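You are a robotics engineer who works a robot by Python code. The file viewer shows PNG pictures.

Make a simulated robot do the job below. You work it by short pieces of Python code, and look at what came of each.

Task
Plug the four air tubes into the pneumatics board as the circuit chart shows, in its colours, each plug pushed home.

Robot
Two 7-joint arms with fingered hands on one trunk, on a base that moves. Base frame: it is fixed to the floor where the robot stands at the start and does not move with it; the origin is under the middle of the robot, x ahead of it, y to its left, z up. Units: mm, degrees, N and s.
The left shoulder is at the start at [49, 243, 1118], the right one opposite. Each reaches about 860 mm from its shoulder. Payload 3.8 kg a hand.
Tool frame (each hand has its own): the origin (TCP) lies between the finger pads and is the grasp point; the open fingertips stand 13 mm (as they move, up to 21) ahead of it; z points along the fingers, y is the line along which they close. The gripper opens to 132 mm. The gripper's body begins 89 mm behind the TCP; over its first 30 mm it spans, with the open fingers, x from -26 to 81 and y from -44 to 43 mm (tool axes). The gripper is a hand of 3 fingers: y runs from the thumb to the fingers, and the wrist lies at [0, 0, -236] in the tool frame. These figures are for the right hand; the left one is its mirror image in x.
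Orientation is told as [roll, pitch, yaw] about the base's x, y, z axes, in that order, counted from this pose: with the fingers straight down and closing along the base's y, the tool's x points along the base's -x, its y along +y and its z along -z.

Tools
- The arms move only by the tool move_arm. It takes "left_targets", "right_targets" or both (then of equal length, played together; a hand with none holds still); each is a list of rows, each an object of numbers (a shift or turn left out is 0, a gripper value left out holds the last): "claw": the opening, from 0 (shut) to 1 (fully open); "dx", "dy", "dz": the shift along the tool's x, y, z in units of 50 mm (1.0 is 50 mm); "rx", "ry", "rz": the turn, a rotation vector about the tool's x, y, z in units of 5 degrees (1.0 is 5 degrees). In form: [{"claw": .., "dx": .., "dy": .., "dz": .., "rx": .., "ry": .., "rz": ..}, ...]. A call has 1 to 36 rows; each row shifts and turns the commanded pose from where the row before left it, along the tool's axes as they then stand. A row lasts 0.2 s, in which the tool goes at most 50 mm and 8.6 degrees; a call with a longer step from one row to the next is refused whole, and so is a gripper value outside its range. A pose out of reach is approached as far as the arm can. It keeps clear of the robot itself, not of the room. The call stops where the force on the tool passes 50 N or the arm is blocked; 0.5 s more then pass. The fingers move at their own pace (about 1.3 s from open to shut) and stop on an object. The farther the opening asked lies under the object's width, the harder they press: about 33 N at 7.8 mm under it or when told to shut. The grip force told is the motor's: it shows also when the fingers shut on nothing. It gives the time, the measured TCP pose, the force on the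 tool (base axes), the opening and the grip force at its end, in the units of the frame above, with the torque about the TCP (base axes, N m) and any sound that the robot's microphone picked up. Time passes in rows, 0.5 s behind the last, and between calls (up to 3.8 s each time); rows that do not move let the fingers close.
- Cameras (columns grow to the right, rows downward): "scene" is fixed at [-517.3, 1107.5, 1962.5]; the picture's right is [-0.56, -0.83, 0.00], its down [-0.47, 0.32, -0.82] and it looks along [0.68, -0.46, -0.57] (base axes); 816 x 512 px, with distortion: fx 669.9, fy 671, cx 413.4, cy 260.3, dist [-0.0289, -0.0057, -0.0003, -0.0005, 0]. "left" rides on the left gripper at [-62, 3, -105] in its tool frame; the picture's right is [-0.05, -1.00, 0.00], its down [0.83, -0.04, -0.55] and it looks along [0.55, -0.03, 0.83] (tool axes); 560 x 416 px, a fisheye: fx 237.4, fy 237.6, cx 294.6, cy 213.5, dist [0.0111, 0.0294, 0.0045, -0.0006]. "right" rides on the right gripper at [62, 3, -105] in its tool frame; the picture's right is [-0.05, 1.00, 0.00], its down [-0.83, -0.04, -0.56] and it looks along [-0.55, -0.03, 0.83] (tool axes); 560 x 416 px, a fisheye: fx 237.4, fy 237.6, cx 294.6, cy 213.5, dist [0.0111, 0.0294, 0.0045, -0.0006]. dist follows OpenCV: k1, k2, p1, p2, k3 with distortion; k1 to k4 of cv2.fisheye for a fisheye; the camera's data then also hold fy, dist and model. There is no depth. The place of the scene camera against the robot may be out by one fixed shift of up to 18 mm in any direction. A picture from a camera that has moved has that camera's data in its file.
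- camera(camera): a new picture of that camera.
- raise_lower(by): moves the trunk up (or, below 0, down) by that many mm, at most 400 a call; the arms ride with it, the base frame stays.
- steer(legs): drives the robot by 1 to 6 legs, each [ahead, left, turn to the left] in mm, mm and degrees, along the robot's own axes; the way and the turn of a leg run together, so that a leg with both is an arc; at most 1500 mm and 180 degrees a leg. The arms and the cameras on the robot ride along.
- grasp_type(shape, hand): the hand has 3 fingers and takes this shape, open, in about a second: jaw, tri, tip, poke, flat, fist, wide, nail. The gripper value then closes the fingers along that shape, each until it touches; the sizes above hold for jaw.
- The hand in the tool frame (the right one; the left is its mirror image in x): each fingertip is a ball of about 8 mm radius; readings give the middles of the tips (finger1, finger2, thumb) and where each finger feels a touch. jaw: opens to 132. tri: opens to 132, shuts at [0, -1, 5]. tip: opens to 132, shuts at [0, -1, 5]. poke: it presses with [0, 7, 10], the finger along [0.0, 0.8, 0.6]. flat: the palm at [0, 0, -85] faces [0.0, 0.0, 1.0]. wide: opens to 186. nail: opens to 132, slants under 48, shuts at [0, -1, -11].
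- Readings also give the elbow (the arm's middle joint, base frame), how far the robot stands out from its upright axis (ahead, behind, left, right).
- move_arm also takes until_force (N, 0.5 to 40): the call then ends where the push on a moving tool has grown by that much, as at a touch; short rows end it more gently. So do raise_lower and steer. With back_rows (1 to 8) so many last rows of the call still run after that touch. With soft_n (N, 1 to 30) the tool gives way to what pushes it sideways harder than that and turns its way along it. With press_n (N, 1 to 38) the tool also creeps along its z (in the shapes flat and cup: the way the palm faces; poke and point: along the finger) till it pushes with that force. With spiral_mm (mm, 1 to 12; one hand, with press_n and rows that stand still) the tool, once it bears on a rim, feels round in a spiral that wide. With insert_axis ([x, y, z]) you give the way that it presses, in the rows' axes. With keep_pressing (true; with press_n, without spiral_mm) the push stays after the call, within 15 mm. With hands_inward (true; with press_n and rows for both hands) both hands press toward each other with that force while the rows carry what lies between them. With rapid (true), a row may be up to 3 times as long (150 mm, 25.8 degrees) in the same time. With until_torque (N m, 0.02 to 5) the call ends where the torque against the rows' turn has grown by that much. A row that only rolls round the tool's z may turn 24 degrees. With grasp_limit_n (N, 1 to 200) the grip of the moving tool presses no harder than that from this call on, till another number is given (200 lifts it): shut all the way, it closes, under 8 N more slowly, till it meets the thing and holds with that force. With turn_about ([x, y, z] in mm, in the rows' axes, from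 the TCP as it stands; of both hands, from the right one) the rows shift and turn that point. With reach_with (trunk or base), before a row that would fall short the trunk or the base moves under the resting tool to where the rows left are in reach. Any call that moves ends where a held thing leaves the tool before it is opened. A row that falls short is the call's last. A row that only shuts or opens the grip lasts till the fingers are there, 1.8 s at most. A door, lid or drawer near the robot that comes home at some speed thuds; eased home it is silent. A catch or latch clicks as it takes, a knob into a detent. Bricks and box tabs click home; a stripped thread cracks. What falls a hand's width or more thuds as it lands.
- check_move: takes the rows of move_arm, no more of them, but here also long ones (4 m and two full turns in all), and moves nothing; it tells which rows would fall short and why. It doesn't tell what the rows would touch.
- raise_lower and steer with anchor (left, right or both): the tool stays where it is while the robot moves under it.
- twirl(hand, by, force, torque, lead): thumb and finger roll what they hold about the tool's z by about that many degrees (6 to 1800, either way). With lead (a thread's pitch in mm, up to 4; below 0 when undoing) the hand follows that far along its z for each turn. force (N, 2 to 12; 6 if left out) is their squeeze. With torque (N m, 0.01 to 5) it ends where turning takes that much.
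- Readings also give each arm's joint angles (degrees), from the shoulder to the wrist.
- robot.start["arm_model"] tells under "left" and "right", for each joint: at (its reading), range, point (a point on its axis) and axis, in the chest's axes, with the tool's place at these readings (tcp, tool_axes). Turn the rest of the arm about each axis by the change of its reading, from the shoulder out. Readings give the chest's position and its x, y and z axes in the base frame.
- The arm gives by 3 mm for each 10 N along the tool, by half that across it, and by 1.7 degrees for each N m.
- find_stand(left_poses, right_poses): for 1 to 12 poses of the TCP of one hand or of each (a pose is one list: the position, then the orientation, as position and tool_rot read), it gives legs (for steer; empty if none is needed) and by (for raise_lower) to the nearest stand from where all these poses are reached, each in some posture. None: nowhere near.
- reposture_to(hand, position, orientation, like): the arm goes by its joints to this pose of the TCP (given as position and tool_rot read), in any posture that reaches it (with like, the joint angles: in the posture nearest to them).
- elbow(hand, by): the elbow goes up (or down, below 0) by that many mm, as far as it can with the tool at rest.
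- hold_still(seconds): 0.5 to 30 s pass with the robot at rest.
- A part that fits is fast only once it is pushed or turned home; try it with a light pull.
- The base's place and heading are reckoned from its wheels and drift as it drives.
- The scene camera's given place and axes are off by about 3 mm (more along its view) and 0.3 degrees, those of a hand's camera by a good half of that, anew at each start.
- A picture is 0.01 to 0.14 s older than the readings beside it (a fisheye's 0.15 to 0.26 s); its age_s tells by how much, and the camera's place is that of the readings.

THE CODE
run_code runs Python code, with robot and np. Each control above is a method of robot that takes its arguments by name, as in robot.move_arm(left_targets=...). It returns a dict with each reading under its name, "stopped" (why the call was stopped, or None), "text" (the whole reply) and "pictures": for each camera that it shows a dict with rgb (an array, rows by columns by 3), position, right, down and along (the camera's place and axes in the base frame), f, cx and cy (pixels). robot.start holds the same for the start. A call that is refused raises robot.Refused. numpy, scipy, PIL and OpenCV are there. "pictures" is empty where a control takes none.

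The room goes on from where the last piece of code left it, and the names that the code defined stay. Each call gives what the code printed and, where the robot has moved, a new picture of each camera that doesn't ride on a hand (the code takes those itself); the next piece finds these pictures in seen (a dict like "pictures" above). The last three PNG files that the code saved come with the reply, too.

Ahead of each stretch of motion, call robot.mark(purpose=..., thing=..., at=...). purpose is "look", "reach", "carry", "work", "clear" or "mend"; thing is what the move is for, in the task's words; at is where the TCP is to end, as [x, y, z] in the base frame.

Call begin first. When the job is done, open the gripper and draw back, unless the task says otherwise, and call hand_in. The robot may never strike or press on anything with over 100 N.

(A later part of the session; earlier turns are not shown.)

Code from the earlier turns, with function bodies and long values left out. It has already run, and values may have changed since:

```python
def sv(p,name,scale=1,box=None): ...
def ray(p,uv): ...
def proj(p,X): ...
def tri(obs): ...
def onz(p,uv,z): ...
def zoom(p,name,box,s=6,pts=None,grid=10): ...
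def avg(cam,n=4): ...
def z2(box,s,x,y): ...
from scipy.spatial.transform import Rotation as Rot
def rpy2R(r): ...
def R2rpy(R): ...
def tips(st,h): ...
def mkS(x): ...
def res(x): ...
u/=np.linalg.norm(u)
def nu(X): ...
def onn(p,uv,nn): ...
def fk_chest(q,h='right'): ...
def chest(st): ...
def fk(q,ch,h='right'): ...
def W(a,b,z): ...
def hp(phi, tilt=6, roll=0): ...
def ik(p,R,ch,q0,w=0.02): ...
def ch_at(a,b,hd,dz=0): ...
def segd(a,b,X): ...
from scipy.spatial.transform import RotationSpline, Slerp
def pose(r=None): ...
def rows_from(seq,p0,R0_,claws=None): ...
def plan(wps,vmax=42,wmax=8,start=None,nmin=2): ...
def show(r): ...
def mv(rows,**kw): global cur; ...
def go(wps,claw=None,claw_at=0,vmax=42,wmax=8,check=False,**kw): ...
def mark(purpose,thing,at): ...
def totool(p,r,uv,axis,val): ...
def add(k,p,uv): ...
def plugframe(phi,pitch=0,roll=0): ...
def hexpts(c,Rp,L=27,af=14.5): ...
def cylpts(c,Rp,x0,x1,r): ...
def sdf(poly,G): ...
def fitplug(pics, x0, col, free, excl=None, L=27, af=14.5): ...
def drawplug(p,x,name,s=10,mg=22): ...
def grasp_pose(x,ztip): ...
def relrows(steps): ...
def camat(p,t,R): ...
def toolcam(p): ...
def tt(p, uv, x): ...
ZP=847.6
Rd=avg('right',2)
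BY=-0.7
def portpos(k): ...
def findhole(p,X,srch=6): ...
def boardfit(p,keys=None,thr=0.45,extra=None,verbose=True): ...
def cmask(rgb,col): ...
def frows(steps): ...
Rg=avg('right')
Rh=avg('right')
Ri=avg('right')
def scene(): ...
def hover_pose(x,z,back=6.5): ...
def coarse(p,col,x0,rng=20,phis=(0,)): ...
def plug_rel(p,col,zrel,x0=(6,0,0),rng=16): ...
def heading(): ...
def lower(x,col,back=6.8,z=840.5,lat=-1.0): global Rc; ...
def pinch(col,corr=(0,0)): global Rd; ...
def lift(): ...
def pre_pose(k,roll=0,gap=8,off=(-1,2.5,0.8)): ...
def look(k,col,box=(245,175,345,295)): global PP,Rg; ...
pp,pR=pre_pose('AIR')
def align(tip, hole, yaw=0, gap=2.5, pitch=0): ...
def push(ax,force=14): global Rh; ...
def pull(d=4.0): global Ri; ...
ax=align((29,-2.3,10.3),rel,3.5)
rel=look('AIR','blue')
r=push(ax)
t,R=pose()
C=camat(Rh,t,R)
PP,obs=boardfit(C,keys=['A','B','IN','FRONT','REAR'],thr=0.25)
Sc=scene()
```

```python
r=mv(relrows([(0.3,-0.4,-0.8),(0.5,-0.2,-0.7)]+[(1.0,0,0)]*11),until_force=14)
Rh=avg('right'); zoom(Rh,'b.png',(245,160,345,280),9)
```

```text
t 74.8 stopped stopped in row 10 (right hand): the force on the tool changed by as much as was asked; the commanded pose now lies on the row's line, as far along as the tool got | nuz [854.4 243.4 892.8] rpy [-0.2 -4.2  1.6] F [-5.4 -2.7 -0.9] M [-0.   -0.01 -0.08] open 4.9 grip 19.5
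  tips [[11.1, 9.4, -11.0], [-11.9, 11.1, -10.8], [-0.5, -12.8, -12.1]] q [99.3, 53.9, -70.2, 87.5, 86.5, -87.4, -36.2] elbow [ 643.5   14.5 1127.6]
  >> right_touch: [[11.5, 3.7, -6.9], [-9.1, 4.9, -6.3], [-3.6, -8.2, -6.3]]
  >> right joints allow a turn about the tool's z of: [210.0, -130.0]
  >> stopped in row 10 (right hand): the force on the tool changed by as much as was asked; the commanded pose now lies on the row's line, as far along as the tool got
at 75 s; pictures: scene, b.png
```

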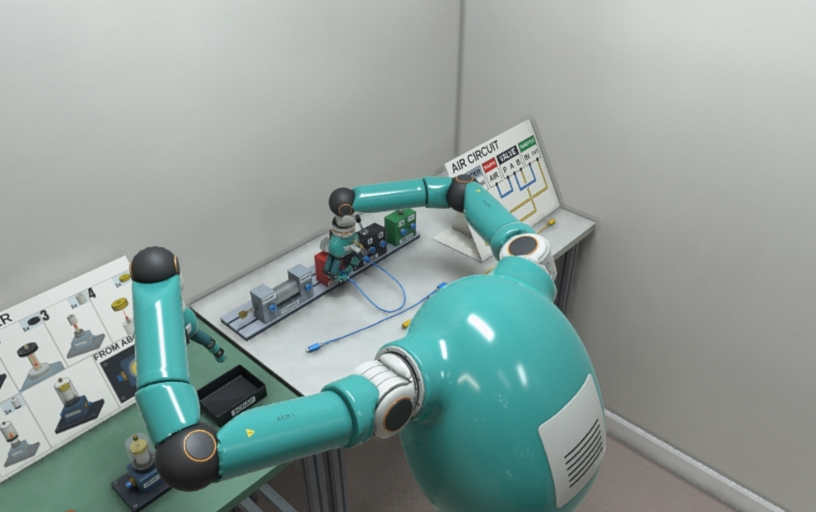

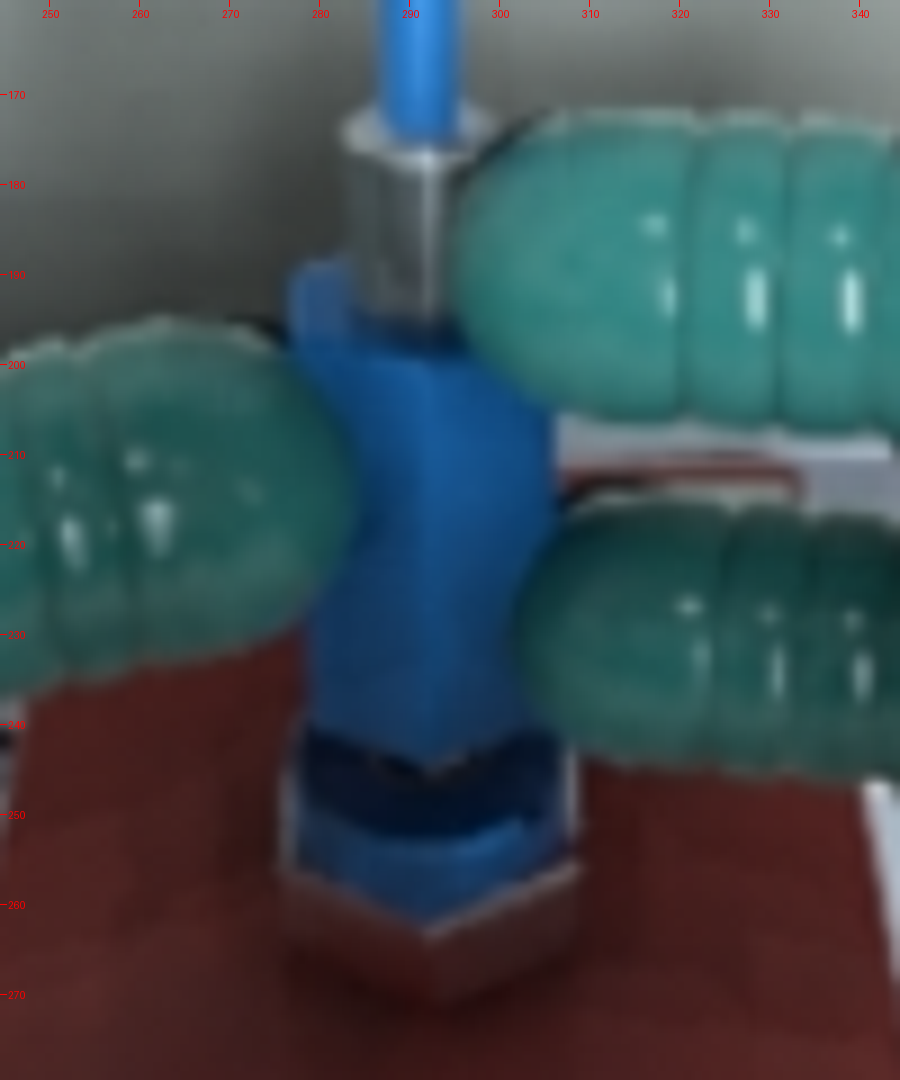

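```python
Rh=avg('right',10)
def enh(p,g=0.6):
    q=dict(p); q['rgb']=(255*np.clip(p['rgb']/200.,0,1)**g).astype(np.uint8); return q
zoom(enh(Rg),'a.png',(265,168,320,272),11,grid=5); zoom(enh(Rh),'b.png',(265,168,320,272),11,grid=5); zoom(enh(Rd),'c.png',(265,168,320,272),11,grid=5)
```

```text
at 75 s; pictures: a.png, b.png, c.png
```

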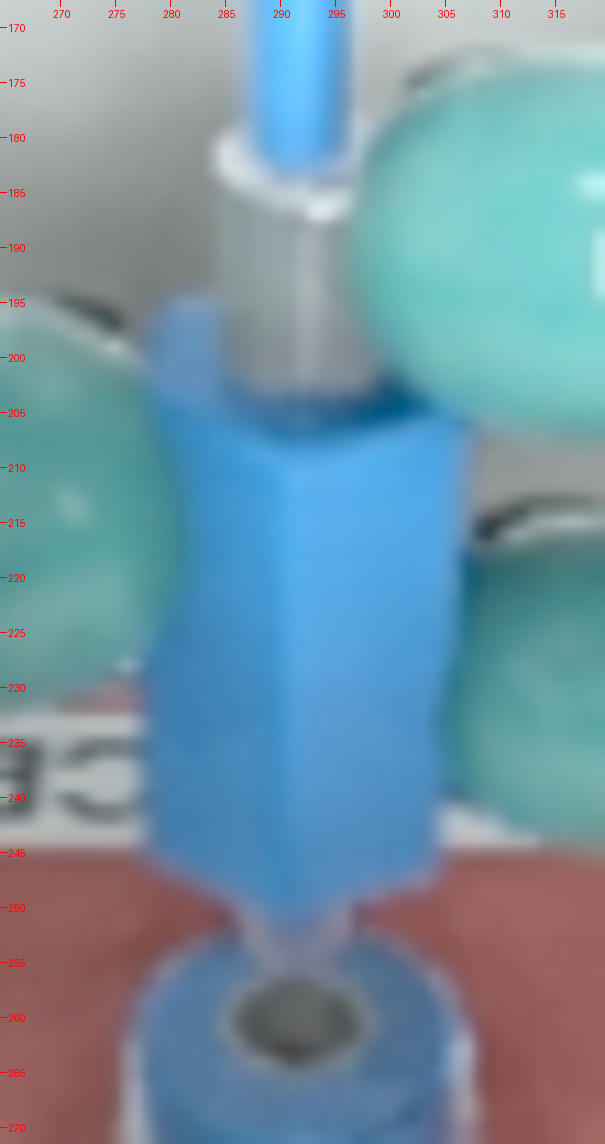

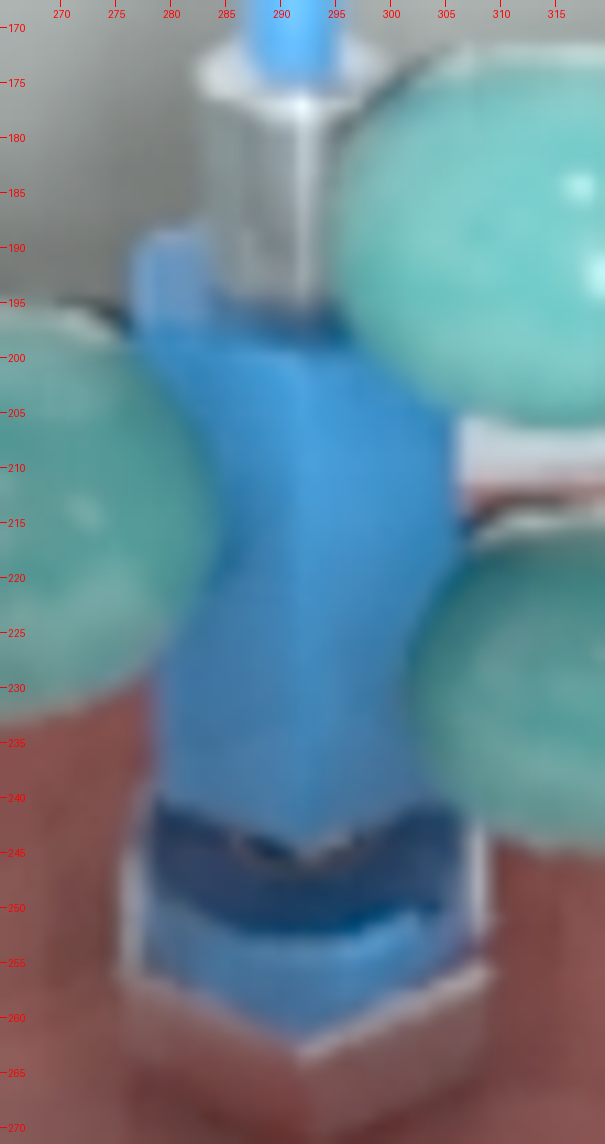

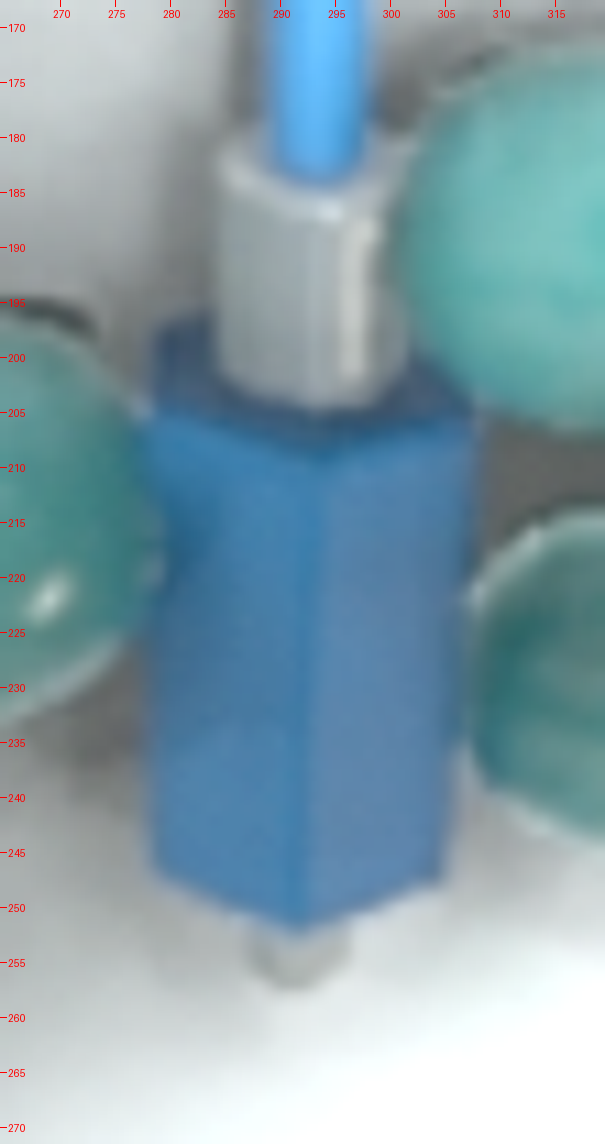

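```python
def turn_pt(pt,pitch_down=0,yaw=0,shift=(0,0,0),N=2):
    p,R=pose(); s=np.array([-1,1,-1.]); c=p+R@(np.array(pt)*s); seq=[]
    for i in range(1,N+1):
        f=i/N; Q=Rot.from_rotvec(np.radians(yaw*f)*np.array([0,0,1])).as_matrix()@Rot.from_rotvec(np.radians(pitch_down*f)*u).as_matrix()
        seq.append((c+Q@(p-c)+W(*shift)*f,Q@R))
    return rows_from(seq,p,R)
mark('mend','blue air tube, plug into AIR',W(859,242,895))
r=mv(turn_pt((16,-1,7),6.5,0,(-1.2,-0.5,0),3)+[{},{}])
Rh=avg('right',6); zoom(enh(Rh),'b.png',(265,168,320,272),11,grid=5)
```

```text
t 75.9 stopped None | nuz [853.3 242.8 896.6] rpy [-0.1  1.8  1.6] F [-0.  -2.2 -1. ] M [ 0.02  0.   -0.03] open 4.9 grip 19.8
  tips [[11.1, 9.4, -11.0], [-11.9, 11.1, -10.8], [-0.5, -12.8, -12.1]] q [100.3, 51.1, -69.8, 80.2, 91.1, -91.7, -40.5] elbow [ 649.3   29.4 1129.8]
  >> right_mean force: [0.45, -2.26, -1.29]
  >> right_touch: [[11.9, 3.4, -6.7], [-9.5, 5.0, -5.4], [-3.1, -8.3, -5.6]]
  >> right joints allow a turn about the tool's z of: [210.0, -130.0]
at 76 s; pictures: scene, b.png
```

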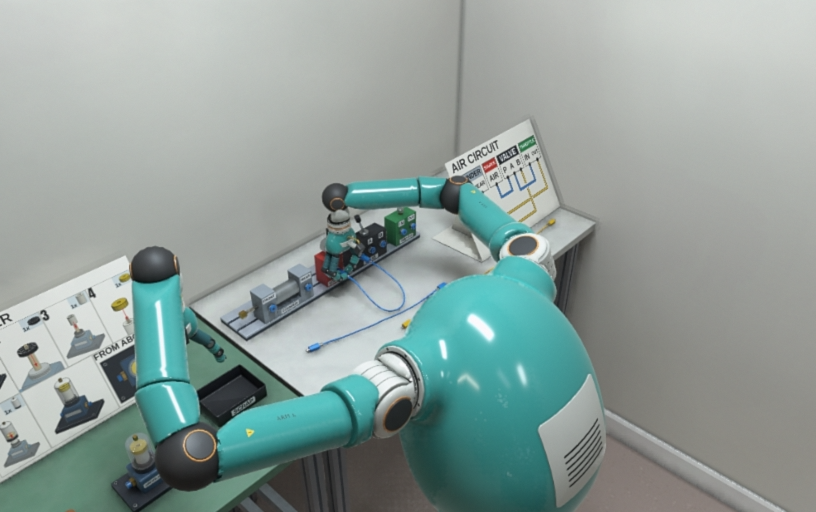

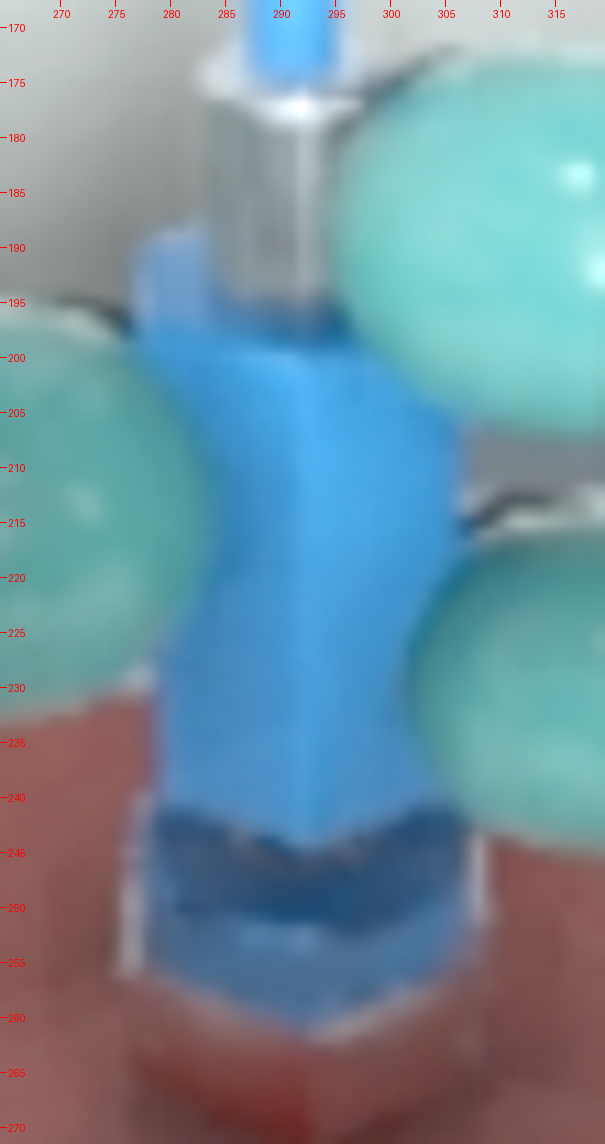

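```python
mark('work','blue air tube, plug into AIR',W(859,242,896))
r=mv(relrows([(0.6,-0.6,-0.4),(1.0,-0.2,-0.1)]+[(1.0,0,0)]*14),until_force=17)
Rh=avg('right',6); zoom(enh(Rh),'b.png',(265,168,320,272),11,grid=5)
```

```text
t 78.9 stopped stopped in row 12 (right hand): the force on the tool changed by as much as was asked; the commanded pose now lies on the row's line, as far along as the tool got | nuz [857.6 243.  896.3] rpy [-0.1  2.1  1.5] F [-4.9 -3.   0.3] M [-0.01 -0.03 -0.07] open 5.4 grip 19.5
  tips [[11.1, 9.4, -11.0], [-11.9, 11.1, -10.8], [-0.5, -12.8, -12.1]] q [100.4, 50.1, -69.7, 78.2, 91.0, -92.2, -41.6] elbow [ 653.    35.7 1126.9]
  >> right_touch: [[11.7, 2.6, -5.1], [-8.5, 5.3, -6.2], [-2.9, -7.3, -6.7]]
  >> right joints allow a turn about the tool's z of: [210.0, -130.0]
  >> heard: snap
  >> stopped in row 12 (right hand): the force on the tool changed by as much as was asked; the commanded pose now lies on the row's line, as far along as the tool got
at 79 s; pictures: scene, b.png
```

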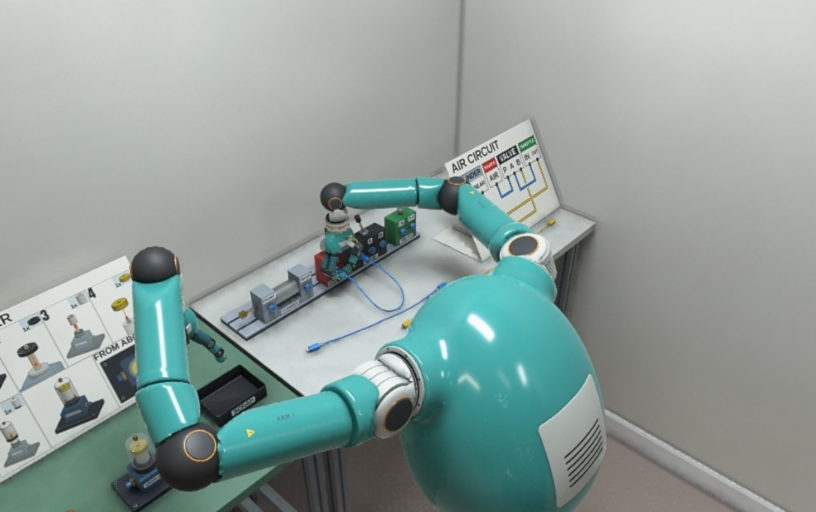

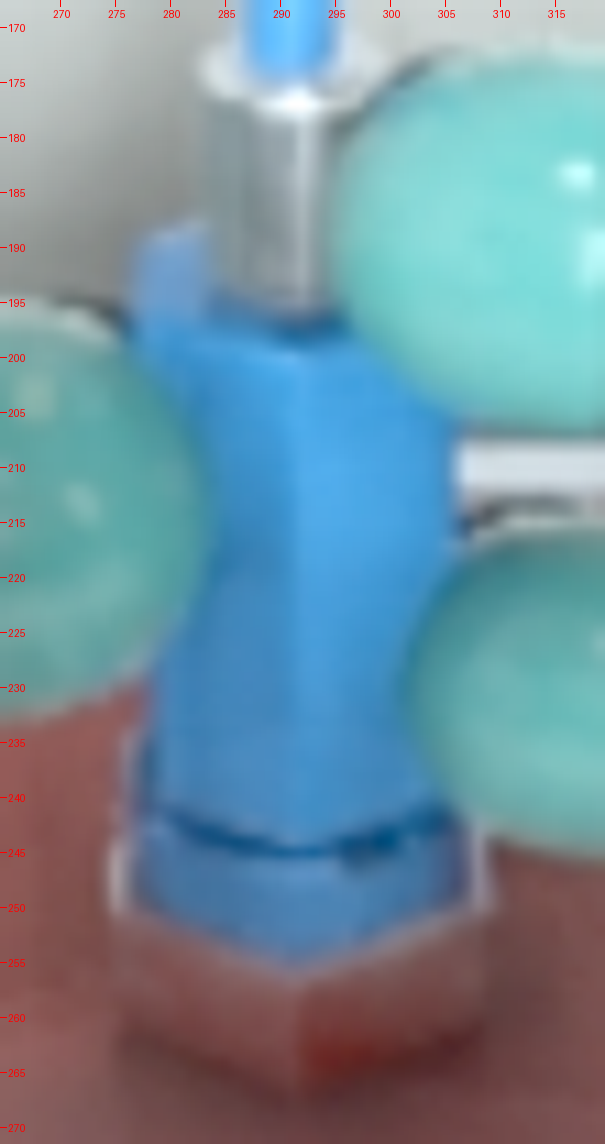

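```python
r=pull(4.0)
Sc=scene(); zoom(Sc,'a.png',(280,230,470,370),7)
xs,e=fitplug([Sc],tuple(nu(onz(Sc,(313,348),ZP)))+(80,),'blue',[0,1,3]); print(xs.round(1),e)
print(nu(onz(Sc,(307,350),ZP)),nu(onz(Sc,(320,344),ZP)))
```

```text
t 80.2 stopped None | nuz [857.4 242.9 896.4] rpy [0.1 1.7 1.4] F [ 6.  -1.7 -1. ] M [ 0.02  0.02 -0.07] open 5.1 grip 20.3
  tips [[11.1, 9.4, -11.0], [-11.9, 11.1, -10.8], [-0.4, -14.1, -12.5]] q [100.2, 50.7, -69.5, 79.4, 90.7, -91.8, -41.0] elbow [ 650.3   31.7 1129.4]
  >> right_mean force: [5.98, -1.23, -0.57]
  >> right_touch: [[13.1, 3.8, -6.0], [-9.2, 4.9, -5.3], [-2.4, -7.7, -5.2]]
  >> right joints allow a turn about the tool's z of: [210.0, -130.0]
[743.8 442.4 847.6  73.8   0.    0.   27.   14.5] 0.12470472589377689
[749.  463.3 847.6] [741.9 428.  847.6]
at 80 s; pictures: scene, c.png, a.png
```

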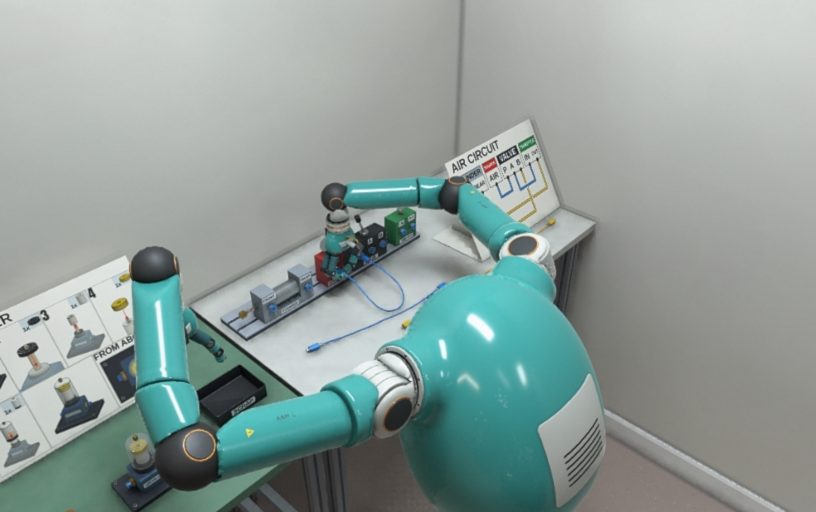

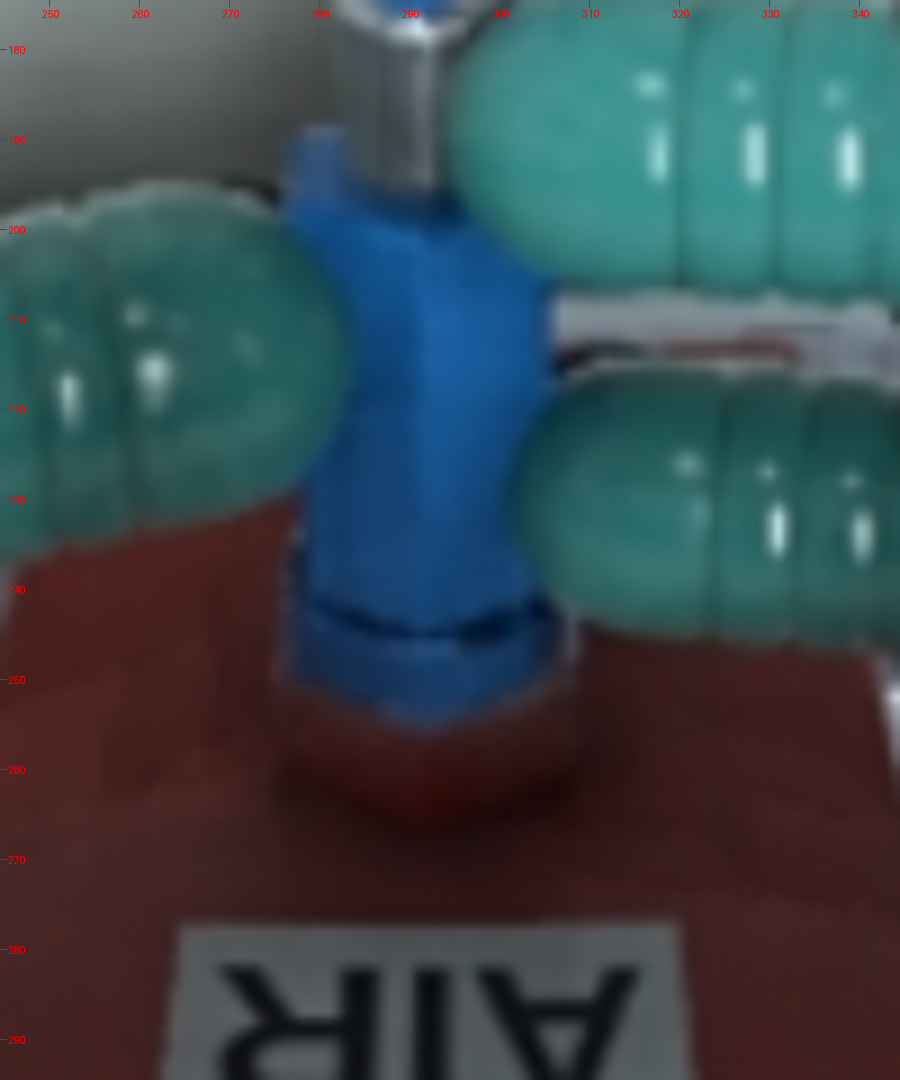

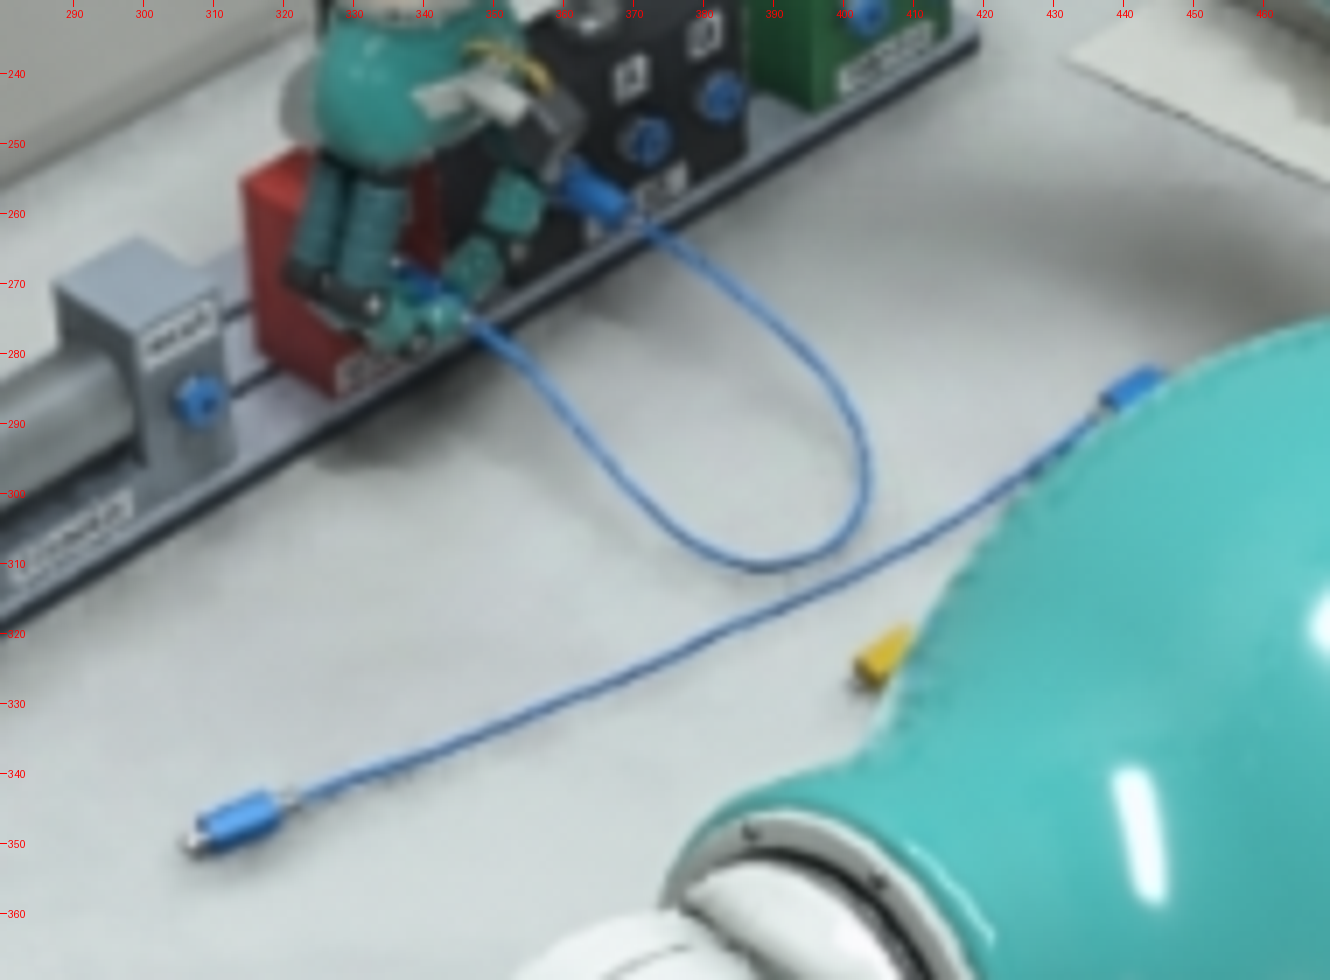

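```python
p,R=pose()
mark('clear','blue air tube',W(840,235,925))
r=mv([dict(dx=-1.0/50),dict(claw=0.2)],grasp_limit_n=200)
p,R=pose()
xs=np.array([584,-313.5,ZP,-90])
hpos,hR=hover_pose(xs,868,7.5)
wps=[(p+W(-5,0,20),R),(W(800,200,935),hp(-8,0)),(W(640,-60,925),hp(-60,0)),(W(590,-270,892),hp(-88,0)),(hpos,hR)]
go(wps,check=True)
mark('reach','yellow air tube, right plug',hpos-W(0,0,31))
go(wps,None,vmax=42)
Ra=avg('right'); sv(Ra,'r.png',2)
x=plug_rel(Ra,'yellow',ZP-pose()[0][2]); drawplug(toolcam(Ra),x,'a.png',8)
```

```text
t 81.8 stopped None | nuz [855.9 244.6 896.9] rpy [0.  1.8 1.7] F [-0.6 -0.3  0.2] M [-0.02 -0.    0.  ] open 26.4 grip 0.1
  tips [[11.8, 20.9, -11.0], [-11.8, 21.2, -11.1], [0.2, -23.0, -11.9]] q [100.2, 50.5, -69.5, 79.3, 90.8, -91.9, -41.2] elbow [ 650.3   31.7 1129.4]
  >> right joints allow a turn about the tool's z of: [210.0, -130.0]
17 every row is in reach
right fingertips at the last pose, as now bent (base frame): [[659.0, -143.0, 877.0], [665.0, -166.0, 877.0], [620.0, -165.0, 878.0]]
t 85.6 stopped None | nuz [ 585.9 -307.4  866.1] rpy [ -0.2   0.1 -90. ] F [ 0.  -0.2 -0.2] M [-0.    0.02 -0.01] open 26.6 grip 0.1
  tips [[11.8, 20.9, -11.0], [-11.8, 21.2, -11.1], [0.2, -23.0, -11.9]] q [72.0, 116.4, -90.4, 76.1, 124.0, -62.9, -31.3] elbow [ 366.8 -147.4 1224.3]
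  >> right joints allow a turn about the tool's z of: [200.0, -140.0]
plug rel [  1.8  -2.9 -18.5  -1.7] 0.149
at 86 s; pictures: scene, r.png, a.png
```

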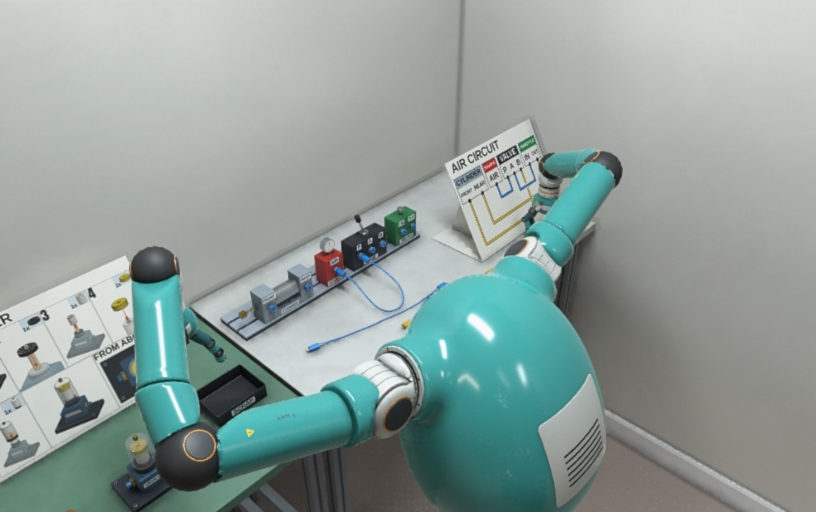

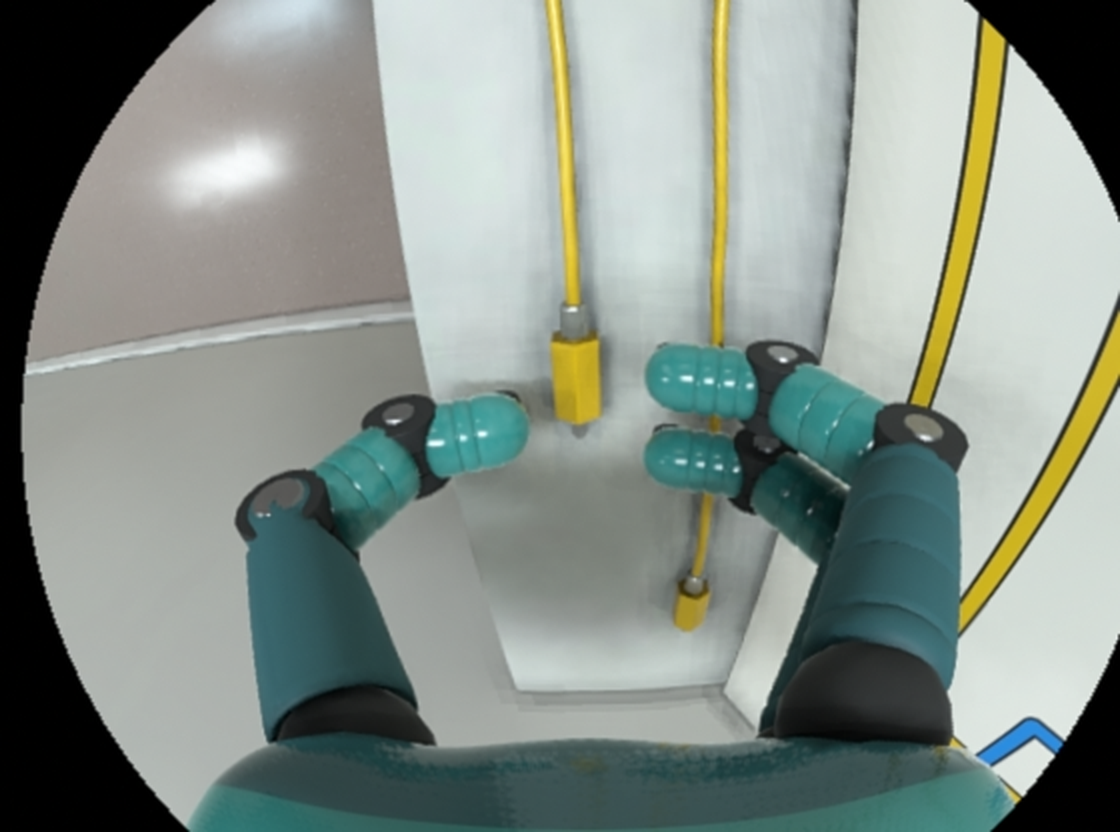

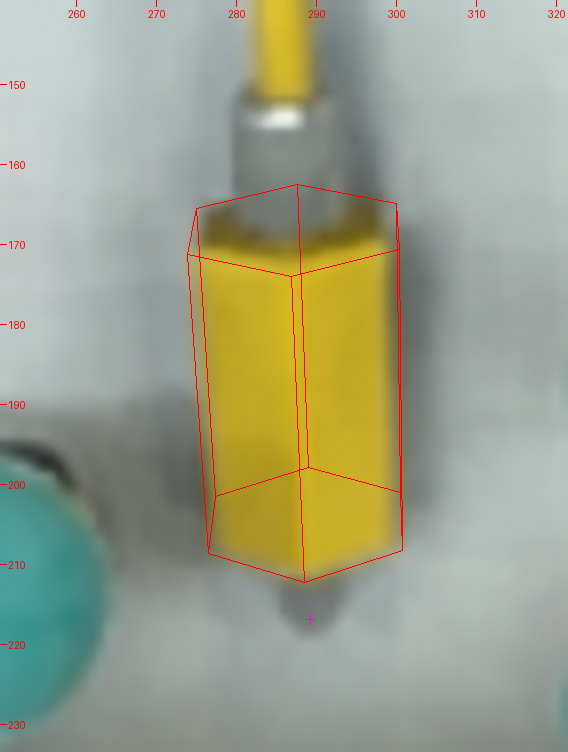

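```python
x=lower(x,'yellow',back=7.3)
```

```text
t 86.7 stopped None | nuz [ 583.9 -301.5  841.4] rpy [  0.2   0.  -91.8] F [-0.6 -0.7  0.5] M [-0.   -0.05  0.  ] open 26.6 grip 0.1
  tips [[11.8, 20.9, -11.0], [-11.8, 21.2, -11.1], [0.2, -23.0, -11.9]] q [70.1, 115.4, -92.4, 78.2, 125.0, -57.7, -29.0] elbow [ 368.6 -148.  1220.1]
  >> right joints allow a turn about the tool's z of: [200.0, -140.0]
plug rel [5.6 0.9 6.2 1.3] 0.148
at 87 s; pictures: scene, a.png
```

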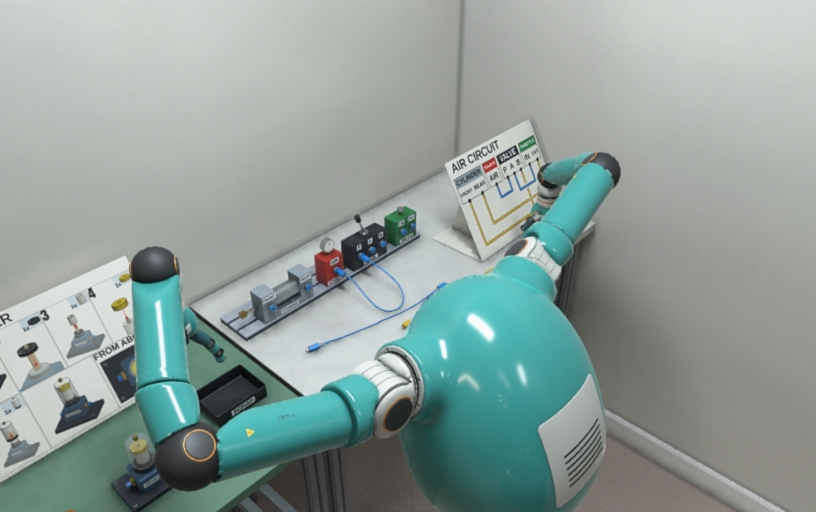

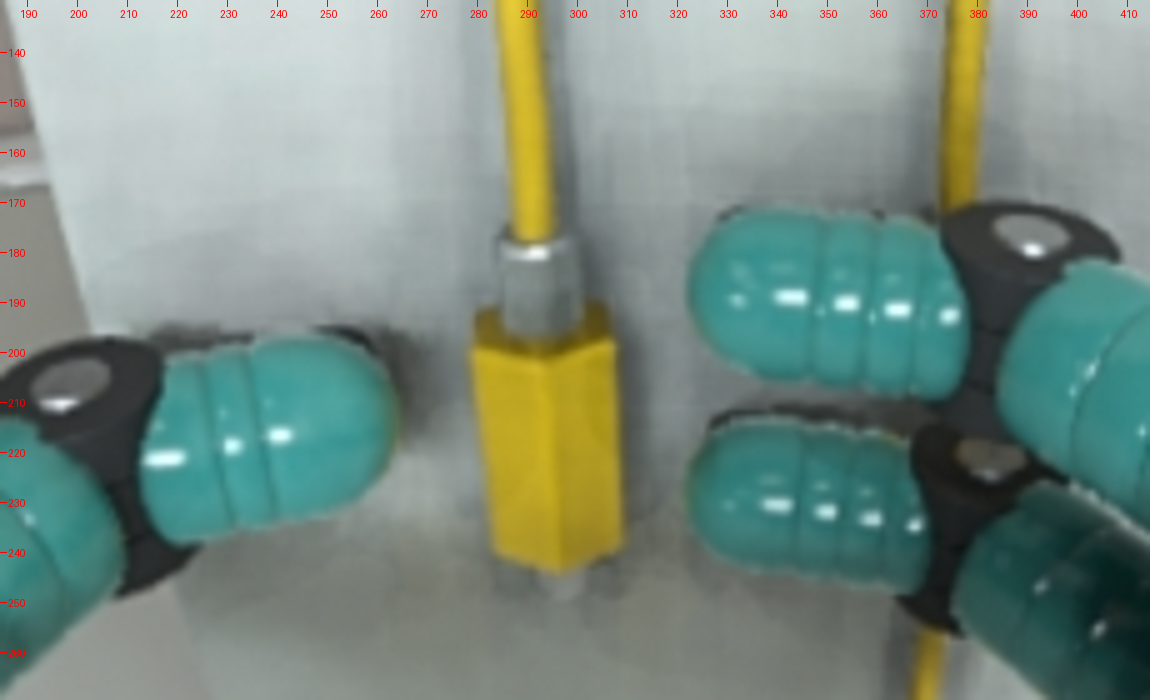

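```python
r=pinch('yellow',(-2.0,1.5)); x=plug_rel(Rd,'yellow',10,(7,-1,0),6)
```

```text
t 89.6 stopped None | nuz [ 585.7 -299.7  837.2] rpy [  0.2   0.  -91.7] F [-0.2  1.   3.2] M [ 0.01 -0.    0.04] open 9.9 grip 4.9
  tips [[12.2, 7.1, -10.9], [-12.0, 13.1, -11.5], [-0.1, -16.1, -12.7]] q [69.8, 115.0, -92.4, 78.5, 124.8, -57.0, -28.6] elbow [ 373.4 -150.6 1220. ]
  >> right_mean force: [0.16, -0.12, 2.19]
  >> right_touch: [[11.2, 2.6, -10.0], [-12.4, 7.6, -10.4], [0.4, -10.9, -7.8]]
  >> right joints allow a turn about the tool's z of: [200.0, -140.0]
plug rel [10.5 -0.5 10.   1.3] 0.131
at 90 s; pictures: scene, a.png
```

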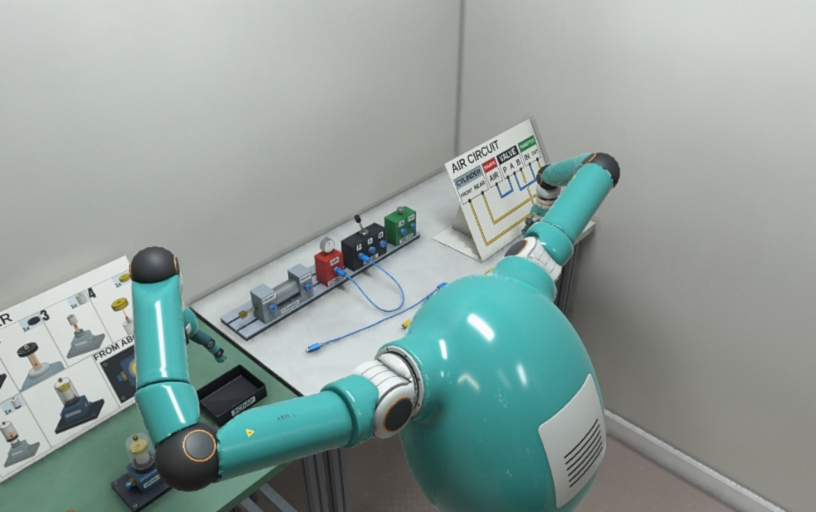

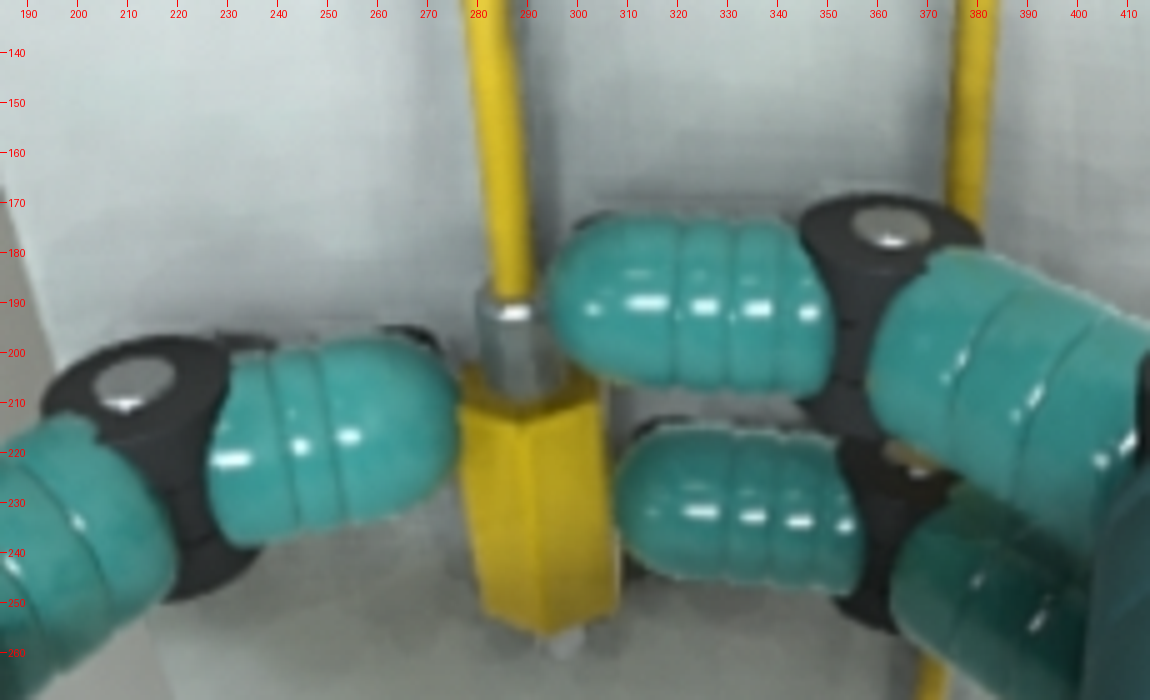

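```python
La=avg('left'); sv(La,'a.png',2)
def pre_pose(k,roll=0,gap=8,off=(-1,2.5,0.8),tip=(29,-1,10.3),yaw=0):
    R=hp(BY+yaw,0,roll); t=portpos(k)+W(*off)-plugframe(BY)[:,0]*gap
    return t-R@(np.array(tip)*[-1,1,-1]),R
pp,pR=pre_pose('OUT',-22,12,tip=(31.5,-0.5,10.3)); print(nu(pp))
mark('carry','yellow air tube, right plug',pp)
lift()
go([(W(598,-205,905),hp(-90,0)),(W(655,-65,945),hp(-75,0,-5)),(W(740,-42,930),hp(-42,0,-14))],None,vmax=30,grasp_limit_n=20)
Lb=avg('left'); sv(Lb,'b.png',2); Rb=avg('right'); sv(Rb,'r.png',2)
```

```text
[829.9 -62.  892.1]
t 90.6 stopped None | nuz [ 585.6 -299.8  855.5] rpy [  0.2   0.  -91.7] F [-0.3 -1.7  0.2] M [ 0.01 -0.    0.02] open 9.8 grip 5.0
  tips [[12.2, 7.1, -10.9], [-12.0, 13.1, -11.5], [-0.1, -16.1, -12.7]] q [70.5, 116.6, -90.5, 78.8, 123.9, -59.8, -28.2] elbow [ 365.7 -147.5 1227.3]
  >> right_touch: [[10.8, 1.5, -10.2], [-11.4, 6.6, -12.6], [-0.1, -9.0, -9.5]]
  >> right joints allow a turn about the tool's z of: [200.0, -140.0]
t 94.1 stopped None | nuz [740.4 -42.4 928.3] rpy [-14.   -0.1 -42. ] F [-0.7 -0.4 -0.2] M [-0.04  0.01  0.04] open 6.2 grip 20.0
  tips [[12.1, 6.4, -11.1], [-12.2, 11.9, -13.1], [-0.2, -13.6, -11.7]] q [86.2, 88.9, -62.5, 97.3, 92.9, -101.0, -18.5] elbow [ 505.7 -123.  1166.8]
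  >> right_touch: [[10.9, 2.3, -10.4], [-11.7, 6.5, -12.2], [0.0, -8.6, -10.4]]
  >> right joints allow a turn about the tool's z of: [190.0, -150.0]
at 94 s; pictures: scene, a.png, b.png, r.png
```

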